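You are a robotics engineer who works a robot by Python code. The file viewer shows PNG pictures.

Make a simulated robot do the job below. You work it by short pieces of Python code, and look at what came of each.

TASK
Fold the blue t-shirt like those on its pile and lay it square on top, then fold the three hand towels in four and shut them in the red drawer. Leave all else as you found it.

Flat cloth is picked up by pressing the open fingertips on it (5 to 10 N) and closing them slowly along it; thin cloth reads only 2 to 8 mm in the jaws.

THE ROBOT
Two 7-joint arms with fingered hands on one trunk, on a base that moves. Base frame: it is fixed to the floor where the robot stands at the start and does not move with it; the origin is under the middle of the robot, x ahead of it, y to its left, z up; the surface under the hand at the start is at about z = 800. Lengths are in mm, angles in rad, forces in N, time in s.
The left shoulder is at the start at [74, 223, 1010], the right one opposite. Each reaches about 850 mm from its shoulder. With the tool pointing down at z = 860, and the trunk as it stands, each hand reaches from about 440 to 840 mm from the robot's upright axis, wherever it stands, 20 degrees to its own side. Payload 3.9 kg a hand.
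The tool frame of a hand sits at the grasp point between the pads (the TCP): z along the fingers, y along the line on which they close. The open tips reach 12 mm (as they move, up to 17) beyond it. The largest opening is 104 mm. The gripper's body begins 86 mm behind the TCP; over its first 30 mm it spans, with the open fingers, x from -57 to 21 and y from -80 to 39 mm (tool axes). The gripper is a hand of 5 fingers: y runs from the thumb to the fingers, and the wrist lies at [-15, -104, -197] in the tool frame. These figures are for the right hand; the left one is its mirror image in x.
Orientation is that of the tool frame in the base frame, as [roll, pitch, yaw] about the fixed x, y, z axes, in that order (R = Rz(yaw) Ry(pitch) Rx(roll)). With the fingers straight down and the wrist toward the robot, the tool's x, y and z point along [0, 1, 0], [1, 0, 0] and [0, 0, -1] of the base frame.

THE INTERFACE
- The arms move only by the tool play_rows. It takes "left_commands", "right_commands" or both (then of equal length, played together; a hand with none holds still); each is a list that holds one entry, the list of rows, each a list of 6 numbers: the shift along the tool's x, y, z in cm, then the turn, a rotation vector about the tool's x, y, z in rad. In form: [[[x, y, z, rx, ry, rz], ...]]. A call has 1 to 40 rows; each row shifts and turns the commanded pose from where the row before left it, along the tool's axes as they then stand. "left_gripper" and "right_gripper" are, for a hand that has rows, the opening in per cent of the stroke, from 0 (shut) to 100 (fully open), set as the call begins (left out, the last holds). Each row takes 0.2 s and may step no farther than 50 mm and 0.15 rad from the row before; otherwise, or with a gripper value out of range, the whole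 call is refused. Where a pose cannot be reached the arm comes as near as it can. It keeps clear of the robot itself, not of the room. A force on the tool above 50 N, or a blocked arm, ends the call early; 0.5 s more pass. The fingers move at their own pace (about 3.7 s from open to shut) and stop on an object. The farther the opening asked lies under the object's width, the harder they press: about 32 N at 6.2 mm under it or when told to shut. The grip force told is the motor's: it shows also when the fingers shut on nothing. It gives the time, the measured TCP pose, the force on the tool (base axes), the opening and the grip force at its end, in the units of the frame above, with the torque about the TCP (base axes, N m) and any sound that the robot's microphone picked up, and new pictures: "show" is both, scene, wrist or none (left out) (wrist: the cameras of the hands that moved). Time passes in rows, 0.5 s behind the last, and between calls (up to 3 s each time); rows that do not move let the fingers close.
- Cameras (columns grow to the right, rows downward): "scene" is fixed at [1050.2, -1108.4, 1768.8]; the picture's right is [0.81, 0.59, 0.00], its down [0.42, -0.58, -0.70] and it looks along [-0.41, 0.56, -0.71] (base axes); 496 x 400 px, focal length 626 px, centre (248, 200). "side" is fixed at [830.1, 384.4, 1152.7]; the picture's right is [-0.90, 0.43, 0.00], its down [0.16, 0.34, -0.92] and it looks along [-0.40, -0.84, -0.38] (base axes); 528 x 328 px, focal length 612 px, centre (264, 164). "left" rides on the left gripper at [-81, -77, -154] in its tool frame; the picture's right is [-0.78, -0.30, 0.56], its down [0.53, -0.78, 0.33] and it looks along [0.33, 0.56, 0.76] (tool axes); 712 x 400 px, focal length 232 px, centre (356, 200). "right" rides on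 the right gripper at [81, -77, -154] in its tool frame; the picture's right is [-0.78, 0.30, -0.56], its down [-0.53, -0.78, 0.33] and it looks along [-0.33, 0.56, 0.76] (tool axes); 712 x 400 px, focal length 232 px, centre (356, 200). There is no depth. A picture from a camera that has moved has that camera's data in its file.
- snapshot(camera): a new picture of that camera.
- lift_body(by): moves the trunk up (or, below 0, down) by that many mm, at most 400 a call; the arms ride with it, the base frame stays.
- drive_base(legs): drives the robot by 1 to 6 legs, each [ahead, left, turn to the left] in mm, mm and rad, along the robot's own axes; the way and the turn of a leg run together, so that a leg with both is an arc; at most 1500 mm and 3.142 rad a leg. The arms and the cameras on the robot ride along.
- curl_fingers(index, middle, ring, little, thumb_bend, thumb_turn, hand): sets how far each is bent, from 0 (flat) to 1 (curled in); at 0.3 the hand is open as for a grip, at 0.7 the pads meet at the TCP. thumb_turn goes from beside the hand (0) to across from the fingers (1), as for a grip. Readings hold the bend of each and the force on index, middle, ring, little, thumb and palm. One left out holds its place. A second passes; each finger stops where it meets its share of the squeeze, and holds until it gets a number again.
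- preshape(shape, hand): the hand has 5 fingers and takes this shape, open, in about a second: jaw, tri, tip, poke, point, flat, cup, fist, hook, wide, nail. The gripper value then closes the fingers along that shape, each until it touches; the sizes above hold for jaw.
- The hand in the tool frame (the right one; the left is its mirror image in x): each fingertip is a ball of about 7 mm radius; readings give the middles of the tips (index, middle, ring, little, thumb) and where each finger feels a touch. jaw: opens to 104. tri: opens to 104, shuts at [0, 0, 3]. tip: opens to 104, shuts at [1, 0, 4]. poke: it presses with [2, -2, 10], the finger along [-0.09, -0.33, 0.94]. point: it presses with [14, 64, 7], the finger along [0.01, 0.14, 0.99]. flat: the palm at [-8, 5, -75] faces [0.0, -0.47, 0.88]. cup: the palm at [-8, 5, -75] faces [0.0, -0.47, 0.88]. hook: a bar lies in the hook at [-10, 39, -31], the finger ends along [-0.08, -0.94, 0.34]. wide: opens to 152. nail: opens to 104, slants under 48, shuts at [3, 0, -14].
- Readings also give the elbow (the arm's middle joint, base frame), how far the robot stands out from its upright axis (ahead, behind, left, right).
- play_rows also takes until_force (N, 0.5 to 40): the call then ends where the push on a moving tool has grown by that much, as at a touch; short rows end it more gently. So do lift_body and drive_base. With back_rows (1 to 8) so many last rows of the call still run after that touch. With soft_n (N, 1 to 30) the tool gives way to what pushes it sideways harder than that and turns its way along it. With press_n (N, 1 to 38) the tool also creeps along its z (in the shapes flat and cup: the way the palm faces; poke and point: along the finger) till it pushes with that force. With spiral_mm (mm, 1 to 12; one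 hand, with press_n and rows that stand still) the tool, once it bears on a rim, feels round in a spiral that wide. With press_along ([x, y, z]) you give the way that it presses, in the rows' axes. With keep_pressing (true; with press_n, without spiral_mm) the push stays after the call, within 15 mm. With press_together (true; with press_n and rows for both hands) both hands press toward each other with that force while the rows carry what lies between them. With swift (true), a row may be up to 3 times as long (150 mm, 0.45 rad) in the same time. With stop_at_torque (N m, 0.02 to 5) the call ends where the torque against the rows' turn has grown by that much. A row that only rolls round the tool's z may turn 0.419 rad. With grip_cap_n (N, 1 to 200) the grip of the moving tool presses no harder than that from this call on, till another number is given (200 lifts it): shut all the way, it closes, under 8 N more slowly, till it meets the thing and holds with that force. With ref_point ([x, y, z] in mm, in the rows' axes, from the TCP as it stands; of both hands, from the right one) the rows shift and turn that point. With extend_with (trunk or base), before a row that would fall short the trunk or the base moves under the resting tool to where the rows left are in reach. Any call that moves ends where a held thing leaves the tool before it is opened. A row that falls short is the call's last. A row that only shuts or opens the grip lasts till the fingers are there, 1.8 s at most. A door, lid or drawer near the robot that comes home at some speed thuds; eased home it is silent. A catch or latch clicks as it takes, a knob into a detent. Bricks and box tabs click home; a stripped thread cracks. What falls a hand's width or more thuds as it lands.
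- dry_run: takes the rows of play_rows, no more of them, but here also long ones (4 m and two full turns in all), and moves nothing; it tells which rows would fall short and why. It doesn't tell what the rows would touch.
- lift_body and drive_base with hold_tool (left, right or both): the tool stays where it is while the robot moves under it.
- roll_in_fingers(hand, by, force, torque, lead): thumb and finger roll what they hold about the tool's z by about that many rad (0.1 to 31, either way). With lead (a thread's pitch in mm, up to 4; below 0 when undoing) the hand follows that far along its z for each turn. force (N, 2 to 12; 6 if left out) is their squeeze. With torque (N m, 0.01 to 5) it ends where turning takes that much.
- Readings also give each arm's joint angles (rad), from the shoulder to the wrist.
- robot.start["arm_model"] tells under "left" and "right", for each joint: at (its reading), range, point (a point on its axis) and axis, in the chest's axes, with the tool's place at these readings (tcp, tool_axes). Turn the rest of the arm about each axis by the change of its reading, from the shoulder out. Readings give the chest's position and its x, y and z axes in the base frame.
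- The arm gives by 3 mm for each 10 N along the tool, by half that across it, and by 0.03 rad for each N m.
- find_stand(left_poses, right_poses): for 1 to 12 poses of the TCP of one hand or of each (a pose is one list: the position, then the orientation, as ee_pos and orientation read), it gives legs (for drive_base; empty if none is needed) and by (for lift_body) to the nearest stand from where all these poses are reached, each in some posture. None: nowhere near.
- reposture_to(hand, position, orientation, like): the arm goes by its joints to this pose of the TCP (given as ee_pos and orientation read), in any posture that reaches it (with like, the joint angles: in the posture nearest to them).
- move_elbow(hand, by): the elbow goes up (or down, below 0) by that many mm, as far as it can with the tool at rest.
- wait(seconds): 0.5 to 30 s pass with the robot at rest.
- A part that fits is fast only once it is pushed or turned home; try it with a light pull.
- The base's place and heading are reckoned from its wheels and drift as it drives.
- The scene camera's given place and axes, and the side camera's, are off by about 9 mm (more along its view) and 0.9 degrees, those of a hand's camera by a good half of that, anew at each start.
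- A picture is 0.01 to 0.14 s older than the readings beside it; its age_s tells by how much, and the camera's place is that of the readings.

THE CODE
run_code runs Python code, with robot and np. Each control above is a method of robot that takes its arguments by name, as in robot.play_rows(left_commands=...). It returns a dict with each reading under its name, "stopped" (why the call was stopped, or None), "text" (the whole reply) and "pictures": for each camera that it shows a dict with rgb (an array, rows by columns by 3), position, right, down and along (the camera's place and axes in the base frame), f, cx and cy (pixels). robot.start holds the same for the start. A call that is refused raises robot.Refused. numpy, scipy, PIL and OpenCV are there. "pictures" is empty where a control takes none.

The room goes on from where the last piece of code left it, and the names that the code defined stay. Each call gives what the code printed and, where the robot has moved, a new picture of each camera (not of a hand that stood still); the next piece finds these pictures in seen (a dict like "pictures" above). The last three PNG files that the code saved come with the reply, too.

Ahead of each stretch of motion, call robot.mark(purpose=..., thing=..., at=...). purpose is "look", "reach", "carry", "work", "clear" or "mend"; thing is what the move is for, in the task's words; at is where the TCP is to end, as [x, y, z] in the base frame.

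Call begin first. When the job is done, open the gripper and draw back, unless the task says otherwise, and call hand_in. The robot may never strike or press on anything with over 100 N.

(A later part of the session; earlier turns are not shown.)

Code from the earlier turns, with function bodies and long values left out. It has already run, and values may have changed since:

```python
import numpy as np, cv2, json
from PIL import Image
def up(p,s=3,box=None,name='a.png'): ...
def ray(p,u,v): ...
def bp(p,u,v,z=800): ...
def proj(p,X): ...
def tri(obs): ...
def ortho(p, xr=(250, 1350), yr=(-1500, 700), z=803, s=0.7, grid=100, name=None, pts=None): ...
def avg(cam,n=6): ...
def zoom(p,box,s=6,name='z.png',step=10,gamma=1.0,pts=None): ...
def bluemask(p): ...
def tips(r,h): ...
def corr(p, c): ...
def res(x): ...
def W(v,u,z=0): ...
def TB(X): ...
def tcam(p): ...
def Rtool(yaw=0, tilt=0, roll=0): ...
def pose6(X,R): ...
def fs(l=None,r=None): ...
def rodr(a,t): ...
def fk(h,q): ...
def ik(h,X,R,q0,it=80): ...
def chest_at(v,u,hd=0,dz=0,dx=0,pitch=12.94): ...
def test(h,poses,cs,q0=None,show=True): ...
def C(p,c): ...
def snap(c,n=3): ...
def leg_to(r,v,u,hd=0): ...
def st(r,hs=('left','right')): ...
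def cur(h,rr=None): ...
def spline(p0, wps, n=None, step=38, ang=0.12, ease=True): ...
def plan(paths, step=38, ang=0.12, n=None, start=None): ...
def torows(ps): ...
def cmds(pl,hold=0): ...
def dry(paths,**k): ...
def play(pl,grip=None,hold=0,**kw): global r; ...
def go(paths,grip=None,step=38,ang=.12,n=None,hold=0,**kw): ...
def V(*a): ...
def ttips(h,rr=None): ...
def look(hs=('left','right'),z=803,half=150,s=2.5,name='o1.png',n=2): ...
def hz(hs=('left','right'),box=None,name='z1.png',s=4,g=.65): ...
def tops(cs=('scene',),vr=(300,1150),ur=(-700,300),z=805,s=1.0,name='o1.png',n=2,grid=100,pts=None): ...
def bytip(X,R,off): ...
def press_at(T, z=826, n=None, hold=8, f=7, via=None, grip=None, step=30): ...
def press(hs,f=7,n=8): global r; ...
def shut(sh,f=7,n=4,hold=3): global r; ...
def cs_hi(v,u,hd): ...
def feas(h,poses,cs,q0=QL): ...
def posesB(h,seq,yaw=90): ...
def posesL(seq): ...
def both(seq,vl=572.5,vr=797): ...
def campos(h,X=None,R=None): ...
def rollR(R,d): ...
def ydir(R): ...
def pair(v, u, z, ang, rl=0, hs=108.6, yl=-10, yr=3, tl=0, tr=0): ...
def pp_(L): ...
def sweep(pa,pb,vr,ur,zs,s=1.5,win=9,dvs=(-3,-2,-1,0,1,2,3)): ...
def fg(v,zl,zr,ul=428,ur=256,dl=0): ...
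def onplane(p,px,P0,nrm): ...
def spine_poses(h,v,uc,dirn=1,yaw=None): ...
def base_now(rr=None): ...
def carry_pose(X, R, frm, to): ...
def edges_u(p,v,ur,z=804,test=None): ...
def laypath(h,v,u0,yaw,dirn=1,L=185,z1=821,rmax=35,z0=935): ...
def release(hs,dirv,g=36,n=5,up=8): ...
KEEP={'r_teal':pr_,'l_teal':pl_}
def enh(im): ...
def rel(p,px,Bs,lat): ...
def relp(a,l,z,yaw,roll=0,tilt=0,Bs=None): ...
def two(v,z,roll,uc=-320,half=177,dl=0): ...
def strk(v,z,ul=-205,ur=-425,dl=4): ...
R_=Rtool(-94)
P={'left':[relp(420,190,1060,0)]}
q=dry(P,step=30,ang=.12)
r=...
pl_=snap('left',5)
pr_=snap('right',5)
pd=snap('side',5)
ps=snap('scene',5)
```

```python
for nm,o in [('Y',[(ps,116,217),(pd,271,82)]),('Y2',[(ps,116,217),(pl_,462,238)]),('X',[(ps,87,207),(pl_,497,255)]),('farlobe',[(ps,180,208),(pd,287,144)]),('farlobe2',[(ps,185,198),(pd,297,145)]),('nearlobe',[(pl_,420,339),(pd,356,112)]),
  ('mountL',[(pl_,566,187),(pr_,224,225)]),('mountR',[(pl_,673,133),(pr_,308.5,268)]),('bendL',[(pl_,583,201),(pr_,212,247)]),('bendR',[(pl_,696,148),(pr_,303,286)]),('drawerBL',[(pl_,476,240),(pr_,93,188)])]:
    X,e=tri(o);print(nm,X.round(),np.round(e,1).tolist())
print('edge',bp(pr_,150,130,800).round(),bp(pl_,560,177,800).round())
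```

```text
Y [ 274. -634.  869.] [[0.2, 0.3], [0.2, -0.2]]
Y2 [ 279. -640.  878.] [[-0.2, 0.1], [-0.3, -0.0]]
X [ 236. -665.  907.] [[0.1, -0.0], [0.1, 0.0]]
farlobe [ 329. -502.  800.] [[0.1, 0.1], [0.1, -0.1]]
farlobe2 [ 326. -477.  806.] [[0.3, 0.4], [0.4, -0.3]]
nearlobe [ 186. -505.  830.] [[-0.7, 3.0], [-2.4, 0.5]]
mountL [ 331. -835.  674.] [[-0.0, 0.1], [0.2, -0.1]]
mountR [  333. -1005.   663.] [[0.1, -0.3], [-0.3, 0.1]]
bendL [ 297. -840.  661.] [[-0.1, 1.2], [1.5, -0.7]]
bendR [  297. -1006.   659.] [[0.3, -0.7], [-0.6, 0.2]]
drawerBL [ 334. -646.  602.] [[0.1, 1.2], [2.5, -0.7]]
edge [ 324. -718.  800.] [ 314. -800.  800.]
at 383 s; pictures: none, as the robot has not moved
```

```python
SP=(170,-470,30)
qL=np.array(r['left_joint angles']);qR=np.array(r['right_joint angles'])
print(feas('left',[((545,-170,1130),Rtool(0)),((545,-230,1050),Rtool(0)),((545,-330,930),Rtool(0)),((545,-430,840),Rtool(0))],cs_hi(*SP),qL)[0])
tl=carry_pose((545,-160,1150),Rtool(0),SP,base_now());tr=relp(470,-300,980,45)
print(tl[0].round(),tr[0].round())
P={'left':[(cur('left')[0]+V(5,0,55),cur('left')[1]),tl],'right':[(cur('right')[0]+V(20,-40,25),Rtool(15,0,-8)),tr]}
q=dry(P,step=30)
if 'every row' in q['text']:
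    robot.mark(purpose='mend',thing='purple hand towel',at=W(545,-160,1150).round().tolist())
    go(P,step=30,grip={'right':24})
    r=robot.drive_base(legs=[leg_to(r,*SP)]);st(r)
    pr_=snap('right',3);ps=snap('scene',3);pd=snap('side',3)
```

```text
0.033965969213036115
[ 327. -689. 1150.] [  315. -1069.   980.]
8 rows: every row is in reach
left fingertips at the last pose, as now bent (base frame): [[410.0, -648.0, 1146.0], [419.0, -633.0, 1145.0], [423.0, -616.0, 1150.0], [430.0, -603.0, 1162.0], [402.0, -634.0, 1148.0]]
right fingertips at the last pose, as now bent (base frame): [[462.0, -993.0, 976.0], [475.0, -1004.0, 976.0], [488.0, -1014.0, 980.0], [502.0, -1022.0, 992.0], [428.0, -1046.0, 977.0]]
t 385.6 stopped None base [-153. -766.] -0.4 chest [-181. -770. 1228.]
  left tcp [ 327.6 -688.5 1149.5] F [-0.4  0.1 -0.7] w 0.0 g 31.4 ff [0.0, 0.0, 0.0, 0.1, 0.0, 0.1] q [1.4, 0.56, -0.93, 1.86, 1.16, -1.61, 0.59] elb [ 143. -386. 1188.]
  right tcp [  315.6 -1069.2   979.6] F [-0.7  0.8  0. ] w 24.8 g 0.2 ff [0.0, 0.0, 0.0, 0.0, 0.0, 0.0] q [1.6, 1.22, -1.75, 1.78, 1.73, -0.78, -0.31] elb [  -14. -1293.  1227.]
  > left joints allow a turn about the tool's z of: [2.269, -2.967]
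  > right joints allow a turn about the tool's z of: [2.967, -2.793]
t 389.4 stopped None base [ 175. -466.] 31.1 chest [ 155. -478. 1227.]
  left tcp [ 545.5 -142.9 1149.7] F [ 0.2 -0.  -0.2] w 0.0 g 32.4 ff [0.1, 0.0, 0.0, 0.0, 0.0, 0.1] q [1.4, 0.56, -0.93, 1.86, 1.16, -1.61, 0.59] elb [ 229.   18. 1187.]
  right tcp [ 734.6 -473.8  979.6] F [-0.9  0.   0.4] w 24.8 g 0.1 ff [0.0, 0.1, 0.0, 0.1, 0.0, 0.1] q [1.6, 1.22, -1.75, 1.78, 1.73, -0.79, -0.31] elb [ 571. -837. 1227.]
at 394 s; pictures: scene, right, left, side
```

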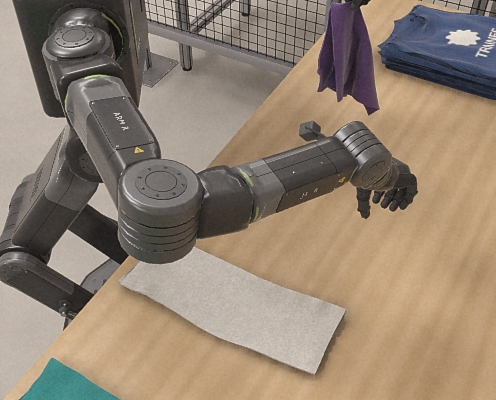

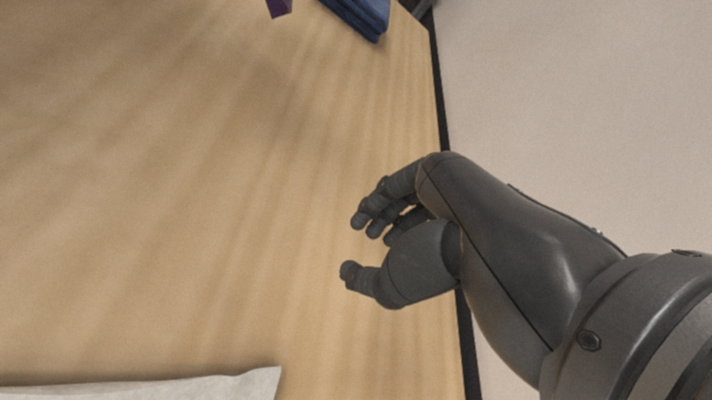

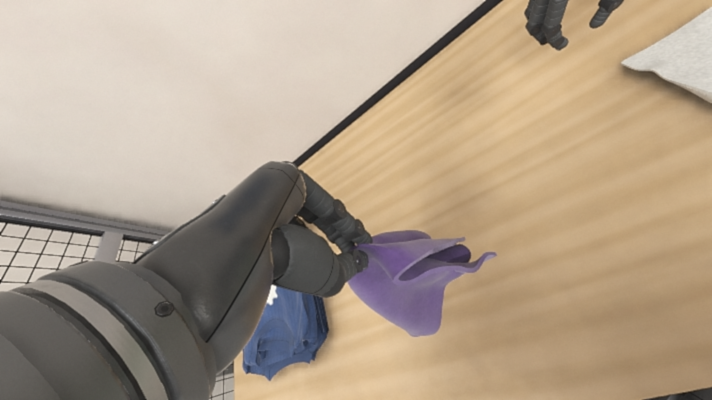

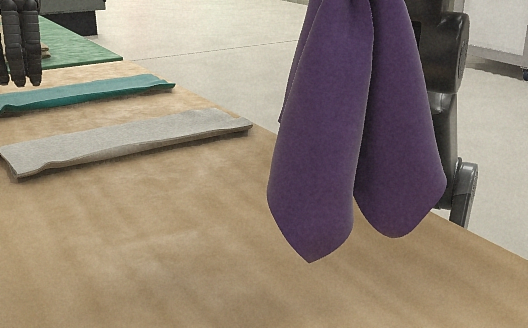

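```python
R_=cur('left')[1]
P={'left':[(V(548,-150,1100),R_),(V(550,-215,1035),R_),(V(550,-320,925),Rtool(3,-5)),(V(550,-425,845),Rtool(5,-10))]}
q=dry(P,step=28)
if 'every row' in q['text']:
    robot.mark(purpose='mend',thing='purple hand towel',at=W(550,-425,845).round().tolist())
    go(P,step=28)
    out=tops(('scene','right'),(380,760),(-520,-60),804,1.6,'a.png',3,50)
```

```text
18 rows: every row is in reach
left fingertips at the last pose, as now bent (base frame): [[601.0, -360.0, 842.0], [600.0, -342.0, 838.0], [593.0, -325.0, 840.0], [591.0, -308.0, 849.0], [587.0, -352.0, 843.0]]
t 398.9 stopped None base [ 175. -466.] 31.1 chest [ 155. -480. 1226.]
  left tcp [ 549.8 -423.9  844.9] F [-0.3  0.7 -0.1] w 0.0 g 32.0 ff [0.1, 0.1, 0.0, 0.1, 0.0, 0.1] q [0.79, 0.09, -1.42, 1.77, 0.3, -1.32, 1.17] elb [ 267. -139.  996.]
  > left joints allow a turn about the tool's z of: [2.793, -0.873]
at 399 s; pictures: scene, left, side, a.png
```

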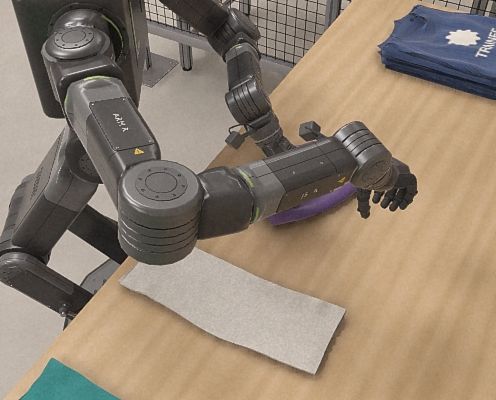

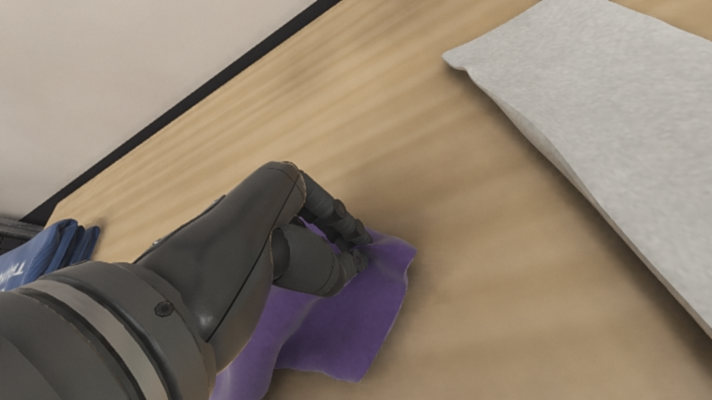

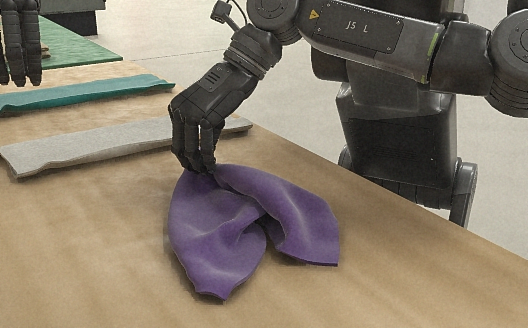

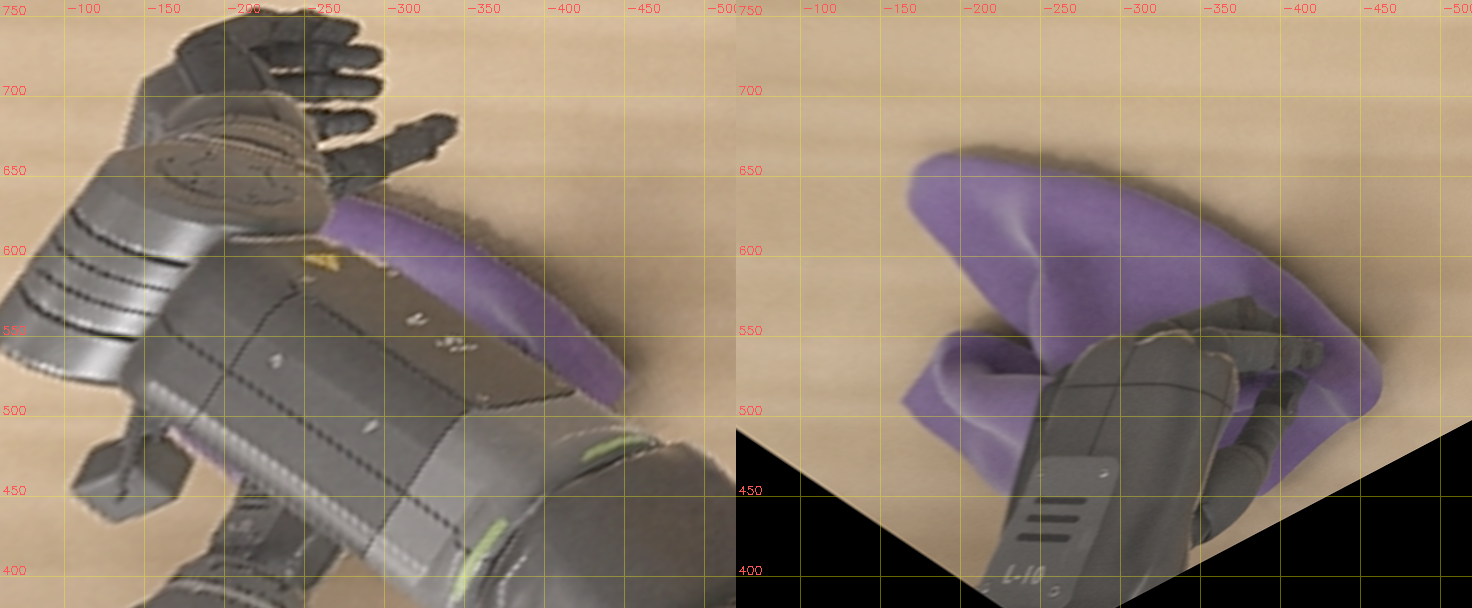

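```python
X,R_=cur('left');XR,RR_=cur('right')
robot.mark(purpose='mend',thing='purple hand towel',at=W(500,-180,895).round().tolist())
go({'left':[(X+V(0,0,-6),R_)]},grip=30,n=5)
P={'left':[(X+V(0,5,50),R_),(V(520,-290,925),Rtool(-35,-3)),(V(500,-180,900),Rtool(-80))],'right':[(XR+V(0,5,0),RR_),(V(700,-370,955),Rtool(78)),(V(655,-215,905),Rtool(82))]}
q=dry(P,step=36)
if 'every row' in q['text']:
    go(P,step=36,grip={'left':24})
    pl_=snap('left',8);pr_=snap('right',8);pd=snap('side',8)
    ims=[enh(ortho(p,(420,720),(-330,-100),804,2.8,20)) for p in (pl_,pr_)]
    Image.fromarray(np.hstack(ims)).save('a.png')
    Image.fromarray(enh(zoom(pd,(150,150,360,320),5.5,None,20,.6))).save('b.png')
```

```text
t 400.2 stopped None base [ 175. -466.] 31.1 chest [ 155. -480. 1226.]
  left tcp [ 549.4 -425.   839.2] F [-0.2  0.3 -0.2] w 32.2 g 0.0 ff [0.0, 0.1, 0.0, 0.0, 0.1, 0.0] q [0.78, 0.09, -1.43, 1.76, 0.28, -1.31, 1.17] elb [ 265. -139.  994.]
  > left joints allow a turn about the tool's z of: [2.793, -0.873]
16 rows: every row is in reach
left fingertips at the last pose, as now bent (base frame): [[520.0, -139.0, 895.0], [536.0, -134.0, 895.0], [552.0, -129.0, 899.0], [566.0, -127.0, 911.0], [512.0, -92.0, 896.0]]
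right fingertips at the last pose, as now bent (base frame): [[671.0, -111.0, 901.0], [688.0, -111.0, 901.0], [705.0, -111.0, 905.0], [720.0, -108.0, 917.0], [676.0, -151.0, 902.0]]
t 404.5 stopped None base [ 175. -466.] 31.1 chest [ 155. -477. 1228.]
  left tcp [ 500.3 -179.4  899.2] F [-0.1  0.   0.3] w 24.4 g 0.0 ff [0.0, 0.0, 0.0, 0.1, 0.1, 0.0] q [1.1, 0.58, -1.26, 1.52, 1.76, -1.28, -1.15] elb [ 203.    7. 1102.]
  right tcp [ 655.  -214.5  904.9] F [-1.   0.1  0. ] w 24.8 g 0.0 ff [0.0, 0.0, 0.0, 0.0, 0.0, 0.1] q [1.47, 0.48, -1.79, 1.46, 1.39, -0.65, 0.18] elb [ 626. -610. 1190.]
  > left joints allow a turn about the tool's z of: [2.269, -3.491]
  > right joints allow a turn about the tool's z of: [2.793, -1.396]
at 405 s; pictures: scene, right, left, side, a.png, b.png
```

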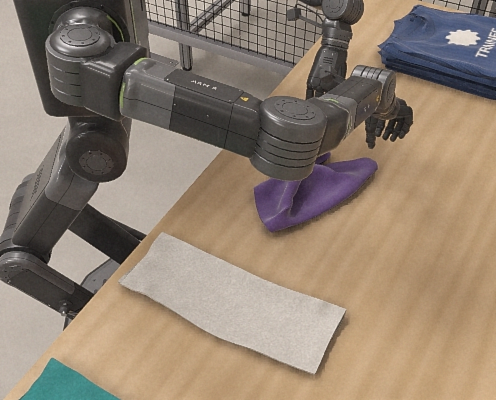

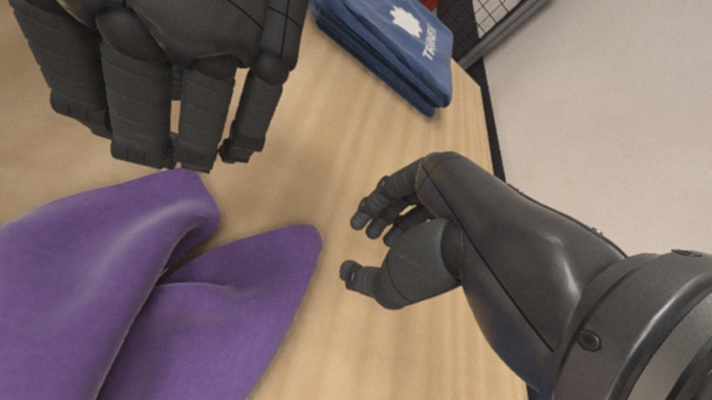

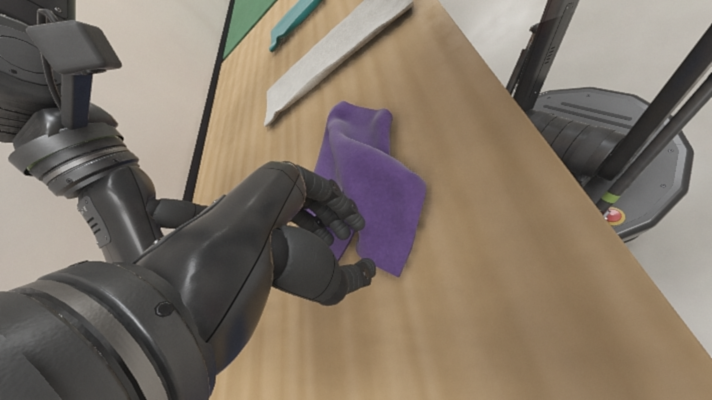

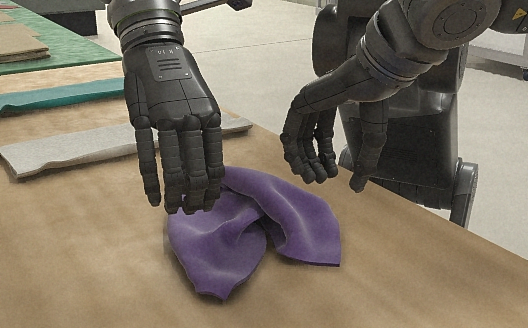

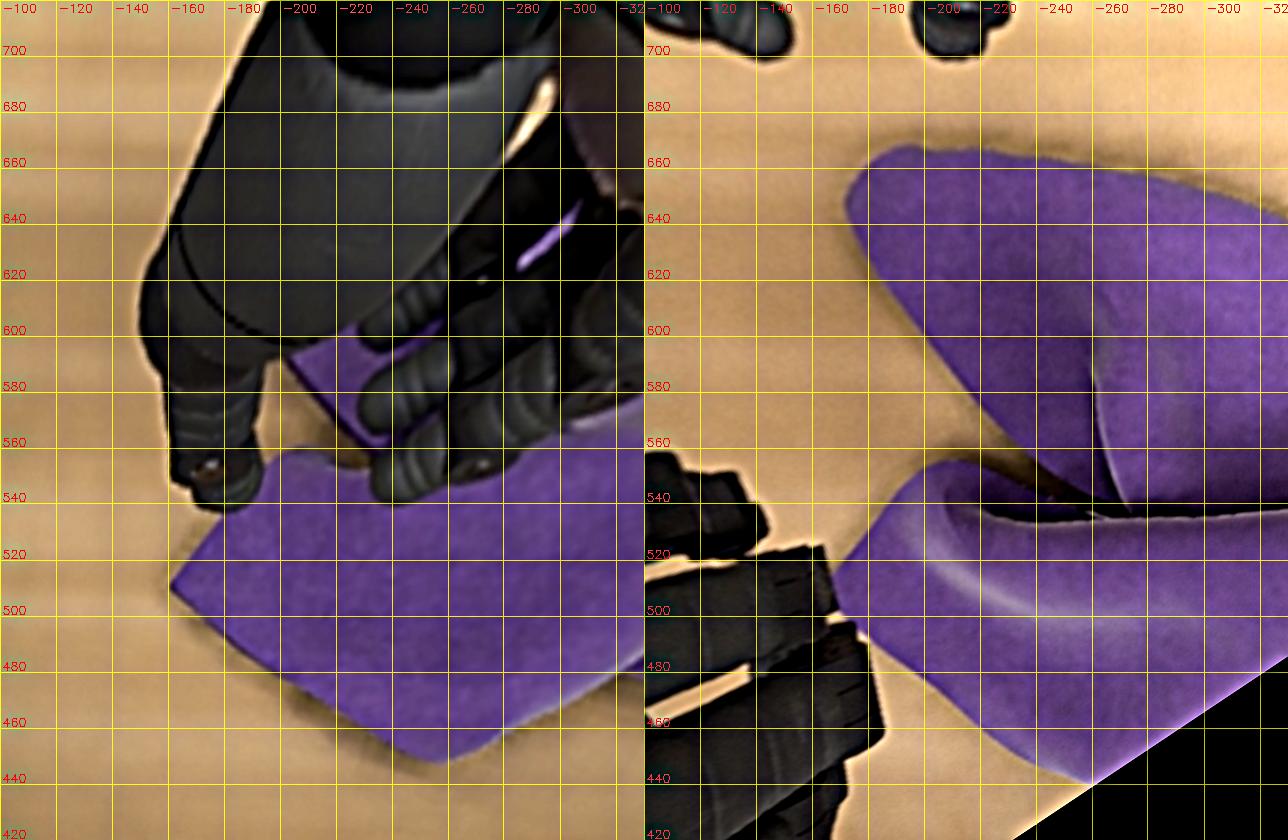

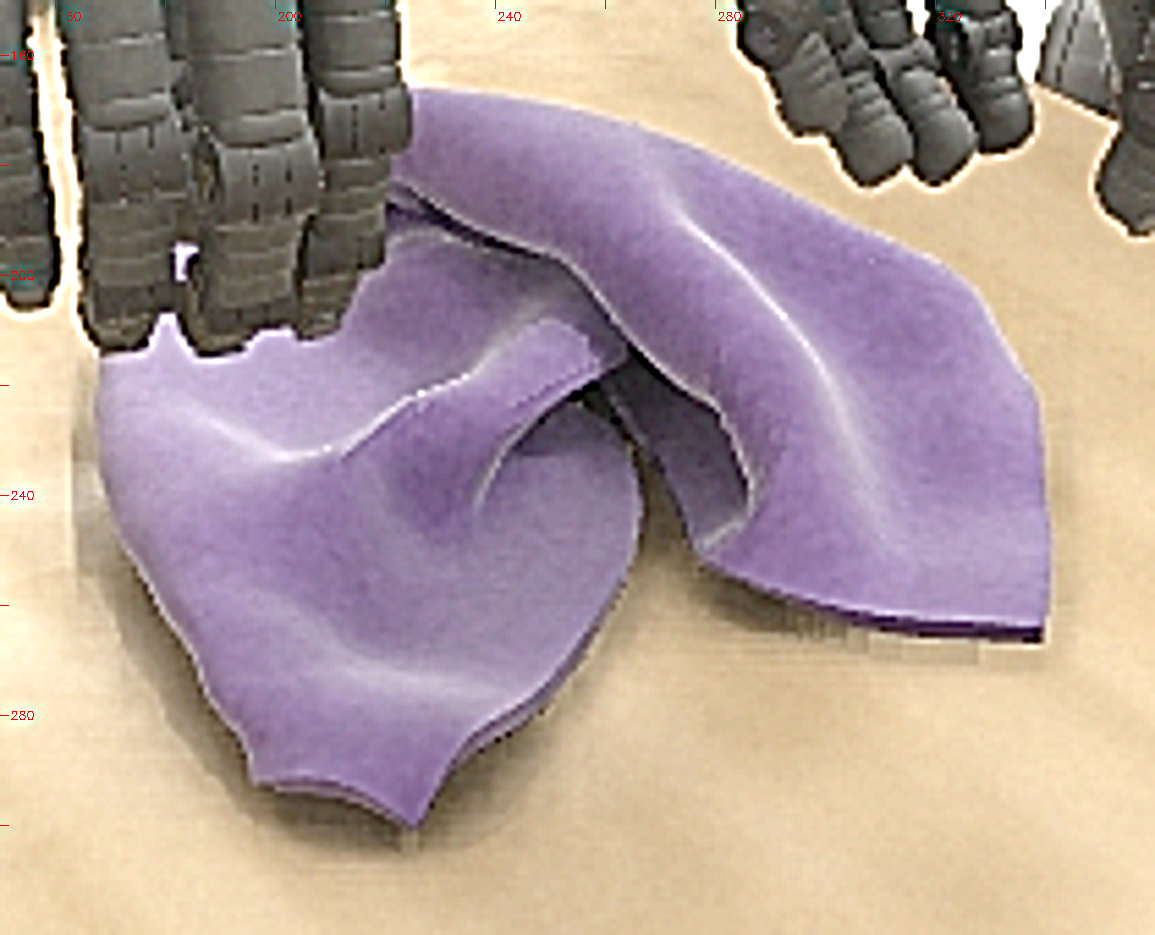

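```python
robot.mark(purpose='mend',thing='purple hand towel',at=W(508,-189,814).round().tolist())
RLp=Rtool(-92)
press_at({'left':(508,-189,RLp)},z=818,step=24)
press(['left'],7,6);t=ttips('left');print(t.round())
if t[:2,2].max()<813.5:
    shut({'left':4},7,n=4,hold=3);print(ttips('left').round())
    XR,RR_=cur('right')
    go({'left':[(V(503,-188,845),RLp),(V(425,-150,875),Rtool(-75))],'right':[(XR,RR_),(V(625,-200,890),Rtool(52))]},step=22)
pl_=snap('left',4);pr_=snap('right',6);pd=snap('side',6)
Image.fromarray(enh(ortho(pr_,(480,720),(-330,-100),806,3.6,20,pts=ttips('right')))).save('a.png')
Image.fromarray(enh(zoom(pd,(150,150,420,320),4.2,None,20,.6))).save('b.png')
```

```text
t 405.8 stopped None base [ 175. -466.] 31.1 chest [ 155. -477. 1228.]
  left tcp [ 508.4 -189.1  818. ] F [-0.1 -0.4  0.2] w 24.4 g 0.1 ff [0.1, 0.1, 0.0, 0.0, 0.0, 0.0] q [1.03, 0.44, -1.33, 1.26, 1.75, -1.31, -1.48] elb [ 233.  -27. 1073.]
  > left joints allow a turn about the tool's z of: [1.047, -2.967]
t 407.2 stopped None base [ 175. -466.] 31.1 chest [ 154. -477. 1228.]
  left tcp [ 508.3 -189.5  813.3] F [-1.5  0.5  7.2] w 24.2 g 0.1 ff [0.0, 0.1, 0.0, 0.1, 0.1, 0.0] q [1.02, 0.43, -1.33, 1.25, 1.75, -1.31, -1.5] elb [ 234.  -30. 1070.]
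  > left joints allow a turn about the tool's z of: [1.047, -3.142]
[[ 502. -207.  809.]
 [ 519. -209.  809.]
 [ 536. -211.  814.]
 [ 550. -213.  826.]
 [ 509. -168.  810.]]
t 409.1 stopped None base [ 175. -466.] 31.1 chest [ 154. -477. 1228.]
  left tcp [ 509.3 -193.7  814.1] F [-0.7 -1.   8.2] w 0.0 g 32.0 ff [0.0, 0.0, 0.1, 0.1, 0.1, 0.1] q [1.02, 0.43, -1.33, 1.26, 1.74, -1.3, -1.48] elb [ 234.  -30. 1070.]
  > left joints allow a turn about the tool's z of: [1.047, -3.142]
[[ 502. -192.  811.]
 [ 521. -198.  809.]
 [ 538. -195.  813.]
 [ 551. -196.  827.]
 [ 511. -196.  812.]]
t 411.5 stopped None base [ 175. -466.] 31.1 chest [ 154. -476. 1227.]
  left tcp [ 423.7 -148.7  871.4] F [-0.2 -0.1  0.2] w 0.0 g 3.3 ff [0.0, 0.0, 0.1, 0.0, 0.0, 0.0] q [0.97, 0.84, -1.25, 1.76, 1.73, -1.18, -1.12] elb [ 119.   32. 1099.]
  right tcp [ 625.1 -199.   890.4] F [-0.8 -0.1  0.2] w 24.8 g 0.0 ff [0.0, 0.0, 0.1, 0.0, 0.0, 0.0] q [1.42, 0.39, -1.78, 1.61, 0.78, -0.96, 1.18] elb [ 619. -580. 1172.]
  > left joints allow a turn about the tool's z of: [2.443, -2.443]
  > right joints allow a turn about the tool's z of: [2.269, -0.524]
at 412 s; pictures: scene, right, left, side, a.png, b.png
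```

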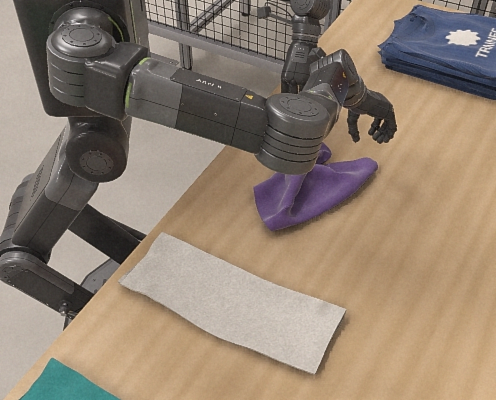

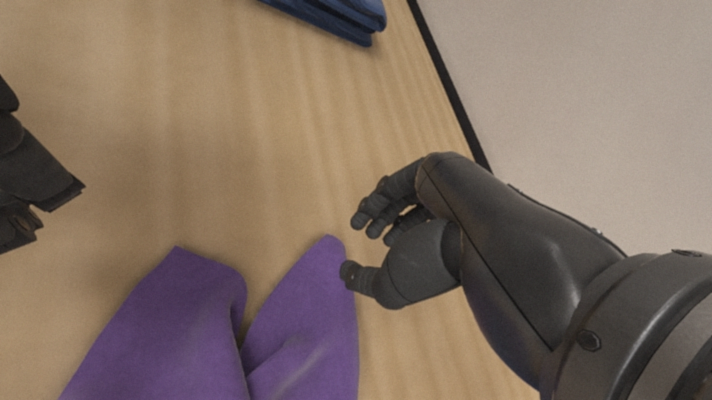

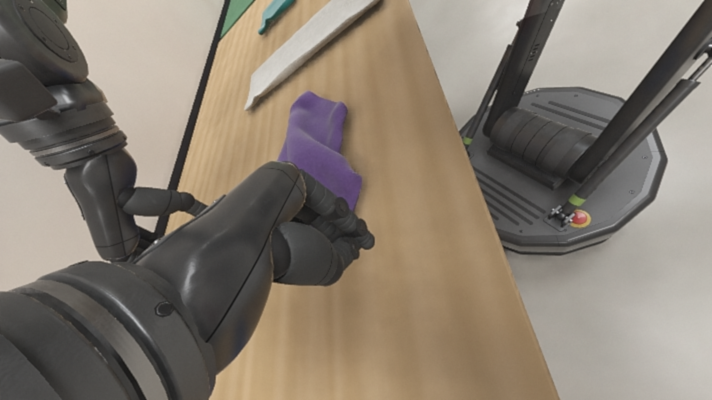

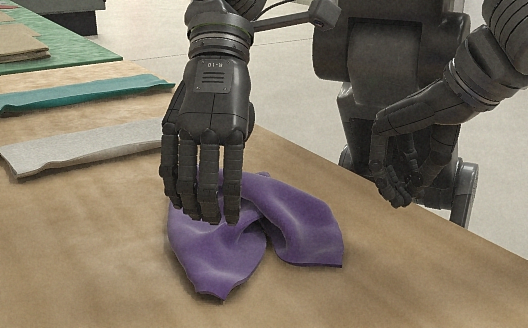

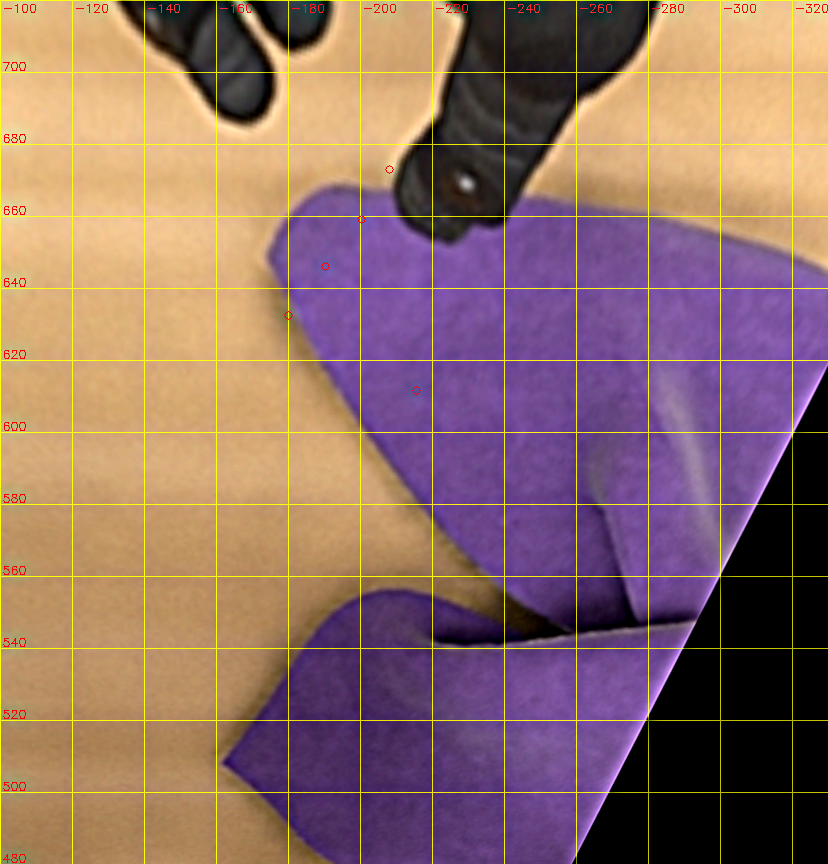

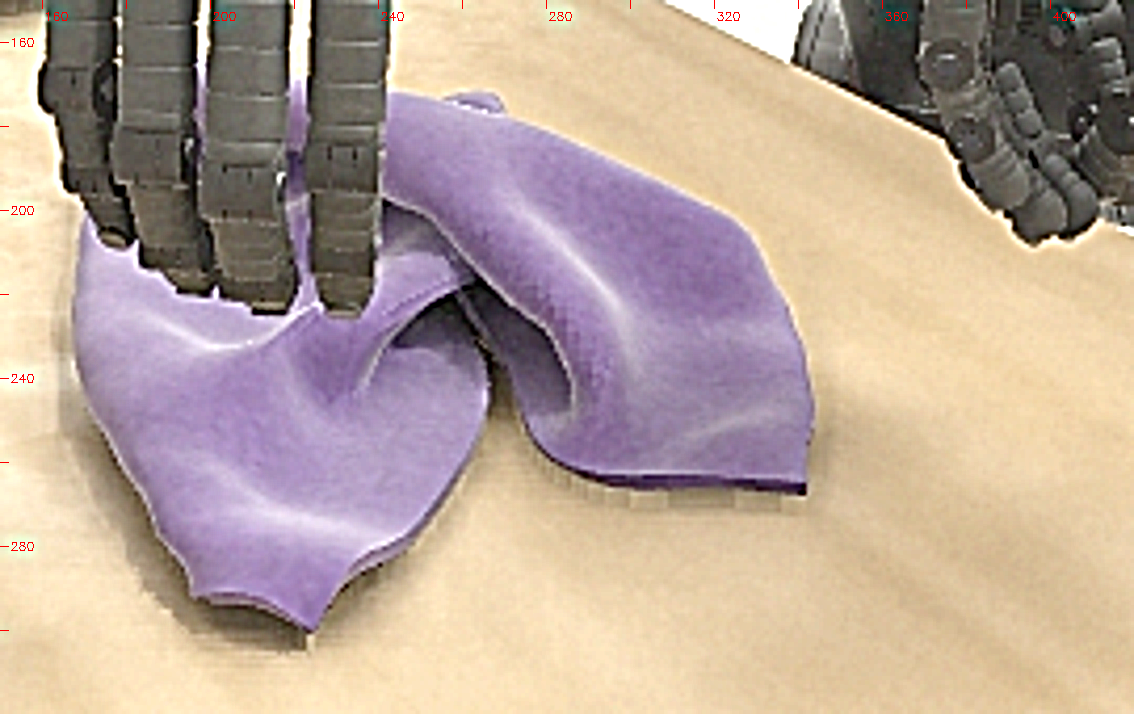

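```python
def gap(h):
    X,R=cur(h);t=(W(*ttips(h)[4])-W(*ttips(h)[0]))@R,(W(*ttips(h)[4])-W(*ttips(h)[1]))@R
    return round(-t[0][1],1),round(-t[1][1],1)
robot.mark(purpose='mend',thing='purple hand towel',at=W(617,-205,814).round().tolist())
RRp=Rtool(52,-3,-1.5);XL,RL_=cur('left')
go({'right':[(V(618,-204,835),RRp),(V(617,-205,819),RRp)],'left':[(XL+V(0,5,8),RL_),(XL+V(0,10,15),RL_)]},grip={'right':30,'left':32},n=6)
press(['right'],8,6);t=ttips('right');print(t.round())
pd=snap('side',3);a=enh(zoom(pd,(150,200,300,320),4.5,None,20,.6))
if t[:2,2].max()<814:
    shut({'right':0},8,n=4,hold=4);print(ttips('right').round(),gap('right'))
pd=snap('side',3);Image.fromarray(np.hstack([a,enh(zoom(pd,(150,200,300,320),4.5,None,20,.6))])).save('b.png')
```

```text
t 413.4 stopped None base [ 175. -466.] 31.1 chest [ 154. -476. 1227.]
  right tcp [ 616.7 -205.1  818.4] F [-1.2  0.4  0.1] w 30.8 g 0.0 ff [0.0, 0.0, 0.0, 0.1, 0.1, 0.1] q [1.28, 0.34, -1.85, 1.54, 0.57, -0.92, 1.27] elb [ 606. -570. 1130.]
  left tcp [ 423.8 -138.2  886.5] F [-0.5  0.3  0.2] w 32.2 g 0.1 ff [0.0, 0.0, 0.1, 0.1, 0.0, 0.1] q [1.0, 0.85, -1.23, 1.75, 1.75, -1.21, -1.13] elb [ 116.   36. 1106.]
  > left joints allow a turn about the tool's z of: [2.443, -2.443]
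  > right joints allow a turn about the tool's z of: [1.92, -0.524]
t 415.1 stopped None base [ 175. -466.] 31.1 chest [ 153. -477. 1227.]
  right tcp [ 616.5 -204.6  814.2] F [-1.2 -0.5  7.7] w 31.7 g 0.0 ff [0.1, 0.1, 0.0, 0.0, 0.0, 0.0] q [1.27, 0.34, -1.84, 1.52, 0.57, -0.92, 1.26] elb [ 605. -570. 1127.]
  > right joints allow a turn about the tool's z of: [1.92, -0.524]
[[ 626. -183.  811.]
 [ 641. -194.  811.]
 [ 653. -203.  816.]
 [ 665. -210.  829.]
 [ 602. -224.  811.]]
t 418.5 stopped None base [ 175. -466.] 31.1 chest [ 153. -477. 1227.]
  right tcp [ 617.2 -204.2  815.1] F [-1.4 -0.6  8.3] w 0.0 g 32.3 ff [0.0, 0.0, 0.0, 0.0, 0.0, 0.0] q [1.28, 0.34, -1.84, 1.52, 0.56, -0.91, 1.26] elb [ 605. -570. 1127.]
  > right joints allow a turn about the tool's z of: [1.92, -0.524]
[[ 617. -197.  809.]
 [ 628. -210.  812.]
 [ 639. -221.  815.]
 [ 651. -228.  829.]
 [ 612. -211.  812.]] (np.float64(13.9), np.float64(10.2))
at 419 s; pictures: scene, right, left, side, b.png
```

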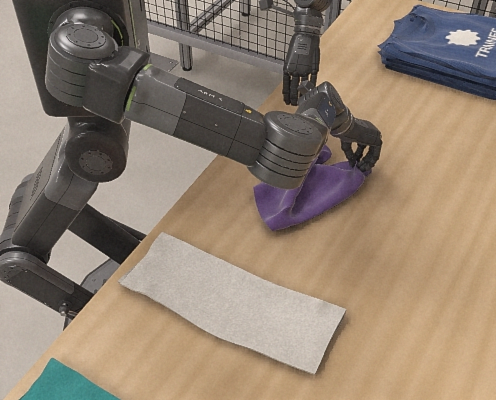

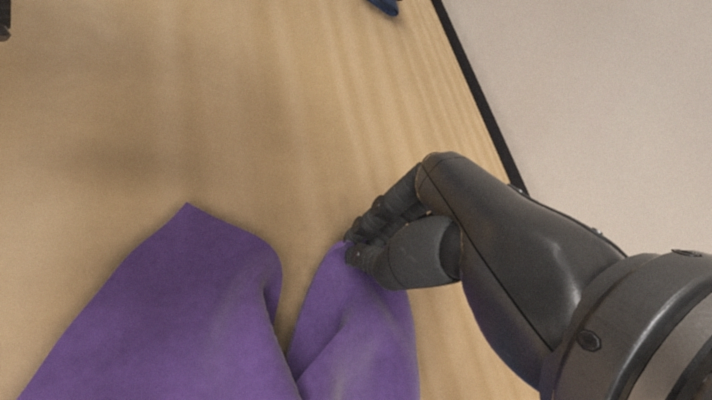

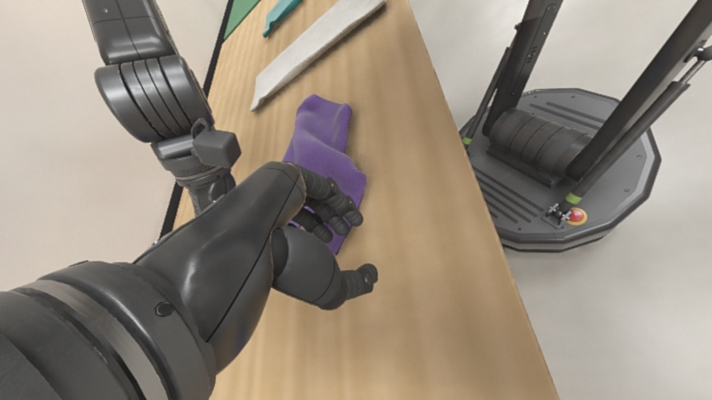

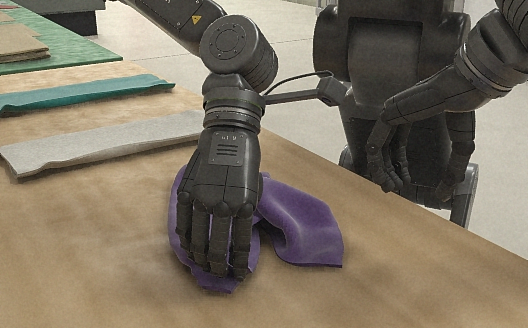

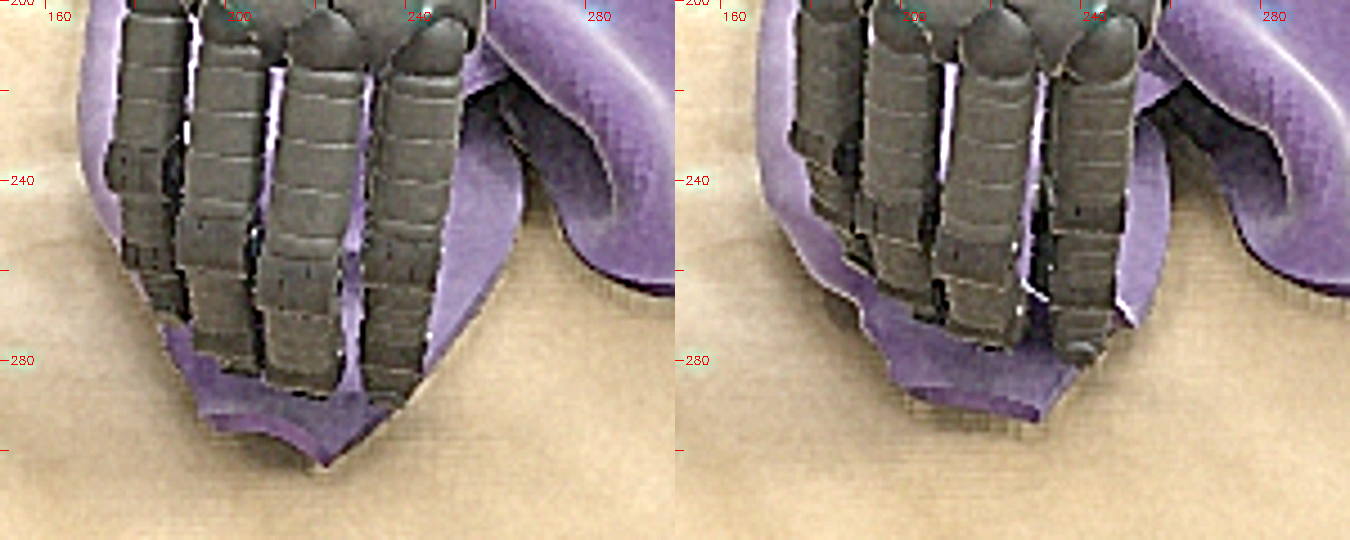

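```python
robot.mark(purpose='mend',thing='purple hand towel',at=W(509,-197,814).round().tolist())
RLp=Rtool(-88,2,-2.5);XL,RL_=cur('left');XR,RR_=cur('right')
P={'right':[(XR+V(8,0,35),RR_),(V(680,-215,880),Rtool(62)),(V(690,-220,890),Rtool(65))],'left':[(XL+V(3,-2,0),RL_),(V(490,-185,865),Rtool(-85)),(V(509,-197,819),RLp)]}
q=dry(P,step=20)
if 'every row' in q['text']:
    go(P,step=20)
    press(['left'],8,6);t=ttips('left');print(t.round())
    pd=snap('side',3);a=enh(zoom(pd,(240,190,390,310),4.5,None,20,.6));pl_=snap('left',3)
    Image.fromarray(np.hstack([a,enh(zoom(pl_,(300,180,450,300),4.5,None,20,.6))])).save('b.png')
```

```text
10 rows: every row is in reach
left fingertips at the last pose, as now bent (base frame): [[528.0, -157.0, 816.0], [545.0, -154.0, 816.0], [561.0, -151.0, 821.0], [576.0, -150.0, 833.0], [526.0, -108.0, 815.0]]
right fingertips at the last pose, as now bent (base frame): [[708.0, -128.0, 881.0], [724.0, -135.0, 882.0], [739.0, -142.0, 885.0], [753.0, -144.0, 898.0], [709.0, -142.0, 883.0]]
t 421.6 stopped None base [ 175. -466.] 31.1 chest [ 155. -477. 1228.]
  right tcp [ 689.  -221.2  886.4] F [-1.  -0.2 -0.3] w 0.0 g 31.8 ff [0.0, 0.1, 0.0, 0.0, 0.0, 0.1] q [1.47, 0.47, -1.86, 1.43, 1.12, -0.66, 0.64] elb [ 626. -605. 1189.]
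  left tcp [ 509.3 -197.7  819.3] F [-0.  -0.2  0.2] w 33.4 g 0.0 ff [0.1, 0.1, 0.0, 0.0, 0.1, 0.0] q [0.99, 0.47, -1.29, 1.32, 1.75, -1.25, -1.44] elb [ 220.  -24. 1064.]
  > left joints allow a turn about the tool's z of: [1.92, -2.967]
  > right joints allow a turn about the tool's z of: [2.269, -0.175]
t 423.5 stopped None base [ 175. -466.] 31.1 chest [ 154. -477. 1228.]
  left tcp [ 510.  -198.   814.4] F [-1.   1.4  7.4] w 33.8 g 9.3 ff [0.0, 0.0, 0.0, 0.0, 0.1, 0.0] q [0.98, 0.46, -1.29, 1.31, 1.74, -1.24, -1.45] elb [ 221.  -26. 1062.]
  > left joints allow a turn about the tool's z of: [1.92, -3.142]
[[ 504. -221.  812.]
 [ 522. -222.  813.]
 [ 540. -221.  816.]
 [ 553. -222.  829.]
 [ 510. -173.  811.]]
at 424 s; pictures: scene, right, left, side, b.png
```

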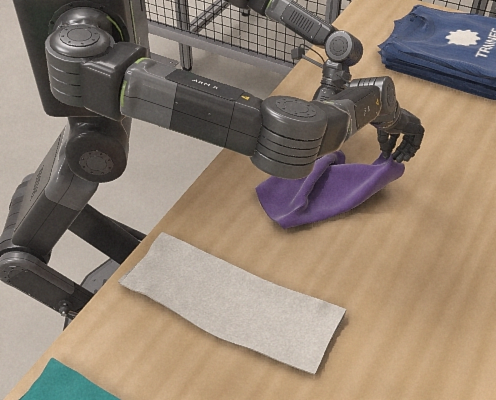

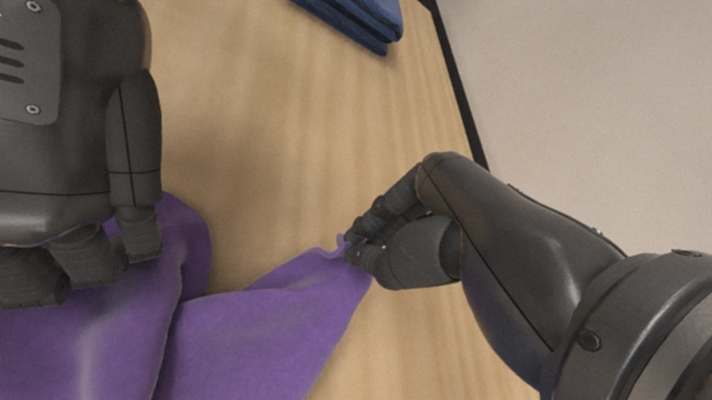

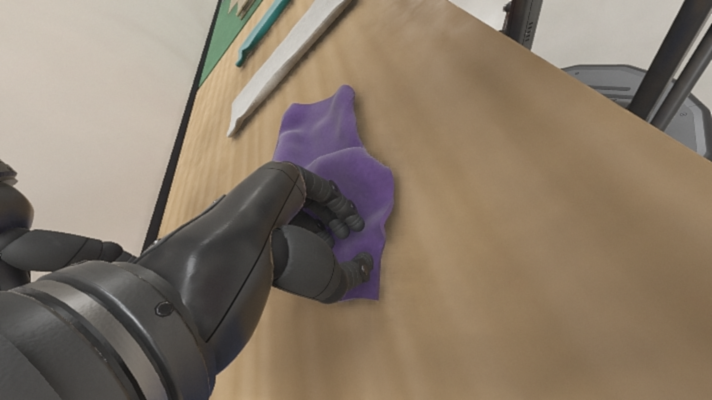

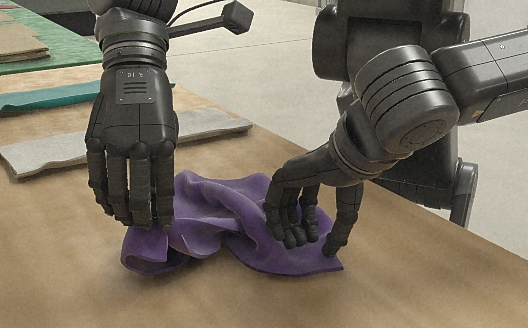

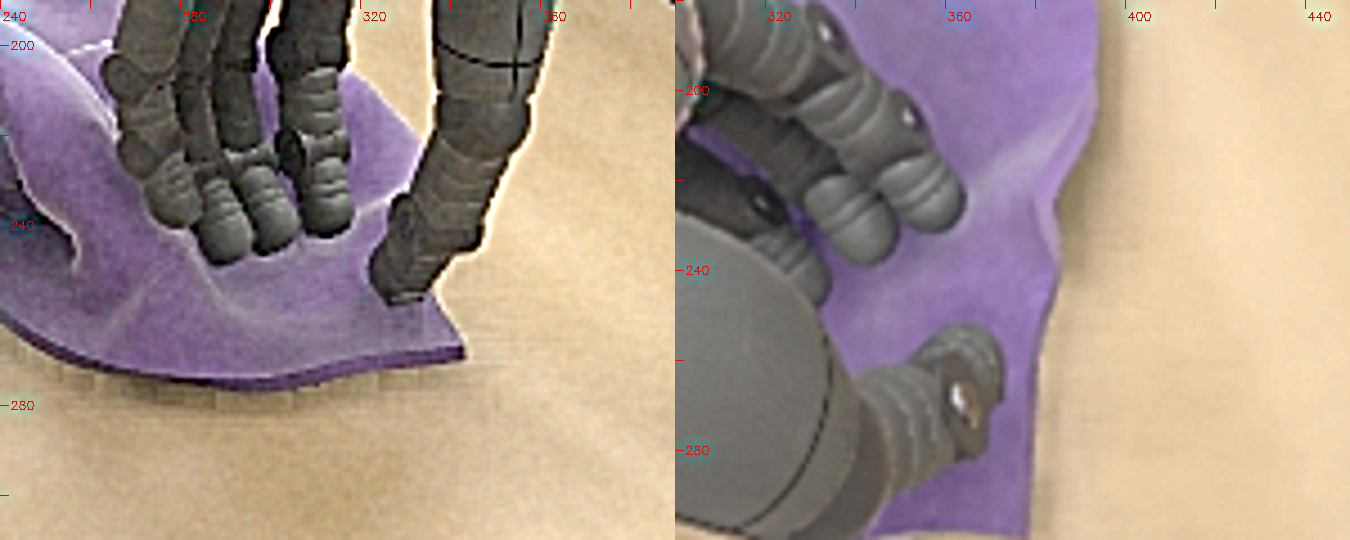

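```python
pl_=snap('left',5);pd=snap('side',5)
print('N',bp(pl_,379,299,804).round(),bp(pd,343,266,804).round(),'long',bp(pl_,347,299,804).round(),bp(pd,300,273,804).round(),bp(pd,262,269,804).round(),'short',bp(pl_,380,260,804).round(),bp(pl_,385,225,806).round())
```

```text
N [ 510. -152.  804.] [ 498. -153.  804.] long [ 539. -162.  804.] [ 545. -166.  804.] [ 574. -194.  804.] short [ 499. -178.  804.] [ 484. -202.  806.]
at 424 s; pictures: none, as the robot has not moved
```

```python
RLp=Rtool(-68,2,-1.5);XL,RL_=cur('left')
go({'left':[(XL+V(2,2,16),RL_),(V(519,-188,832),RLp),(V(521,-186,818),RLp)]},n=7,grip=30)
press(['left'],8,5);t=ttips('left');print(t.round())
pd=snap('side',3);a=enh(zoom(pd,(240,190,390,310),4.5,None,20,.6))
if t[:2,2].max()<814:
    shut({'left':0},8,n=4,hold=4);print(ttips('left').round(),gap('left'))
pd=snap('side',3);Image.fromarray(np.hstack([a,enh(zoom(pd,(240,190,390,310),4.5,None,20,.6))])).save('b.png')
```

```text
t 426.0 stopped None base [ 175. -466.] 31.1 chest [ 154. -477. 1228.]
  left tcp [ 520.6 -185.9  814.7] F [-0.6  0.3  2.3] w 27.4 g 0.1 ff [0.1, 0.1, 0.0, 0.0, 0.1, 0.1] q [0.93, 0.54, -1.25, 1.42, 1.63, -1.04, -1.11] elb [ 194.  -14. 1058.]
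  > left joints allow a turn about the tool's z of: [2.269, -2.793]
t 427.5 stopped None base [ 175. -466.] 31.1 chest [ 155. -477. 1228.]
  left tcp [ 520.7 -186.   811.1] F [-0.  -0.9  2. ] w 25.5 g 10.3 ff [0.0, 0.0, 0.1, 0.1, 0.0, 0.0] q [0.93, 0.54, -1.26, 1.41, 1.63, -1.04, -1.12] elb [ 194.  -15. 1056.]
  > left joints allow a turn about the tool's z of: [2.269, -2.793]
[[ 521. -201.  811.]
 [ 537. -197.  811.]
 [ 553. -193.  813.]
 [ 568. -188.  824.]
 [ 518. -182.  812.]]
t 430.2 stopped None base [ 175. -466.] 31.1 chest [ 154. -477. 1228.]
  left tcp [ 522.8 -186.4  812.2] F [2.2 1.1 9. ] w 5.5 g 32.2 ff [0.0, 0.0, 0.0, 0.0, 0.0, 0.1] q [0.93, 0.53, -1.25, 1.41, 1.63, -1.04, -1.12] elb [ 195.  -16. 1056.]
  > left joints allow a turn about the tool's z of: [2.269, -2.967]
[[ 522. -199.  809.]
 [ 536. -189.  810.]
 [ 551. -180.  813.]
 [ 564. -176.  826.]
 [ 519. -183.  812.]] (np.float64(15.5), np.float64(12.3))
at 430 s; pictures: scene, left, side, b.png
```

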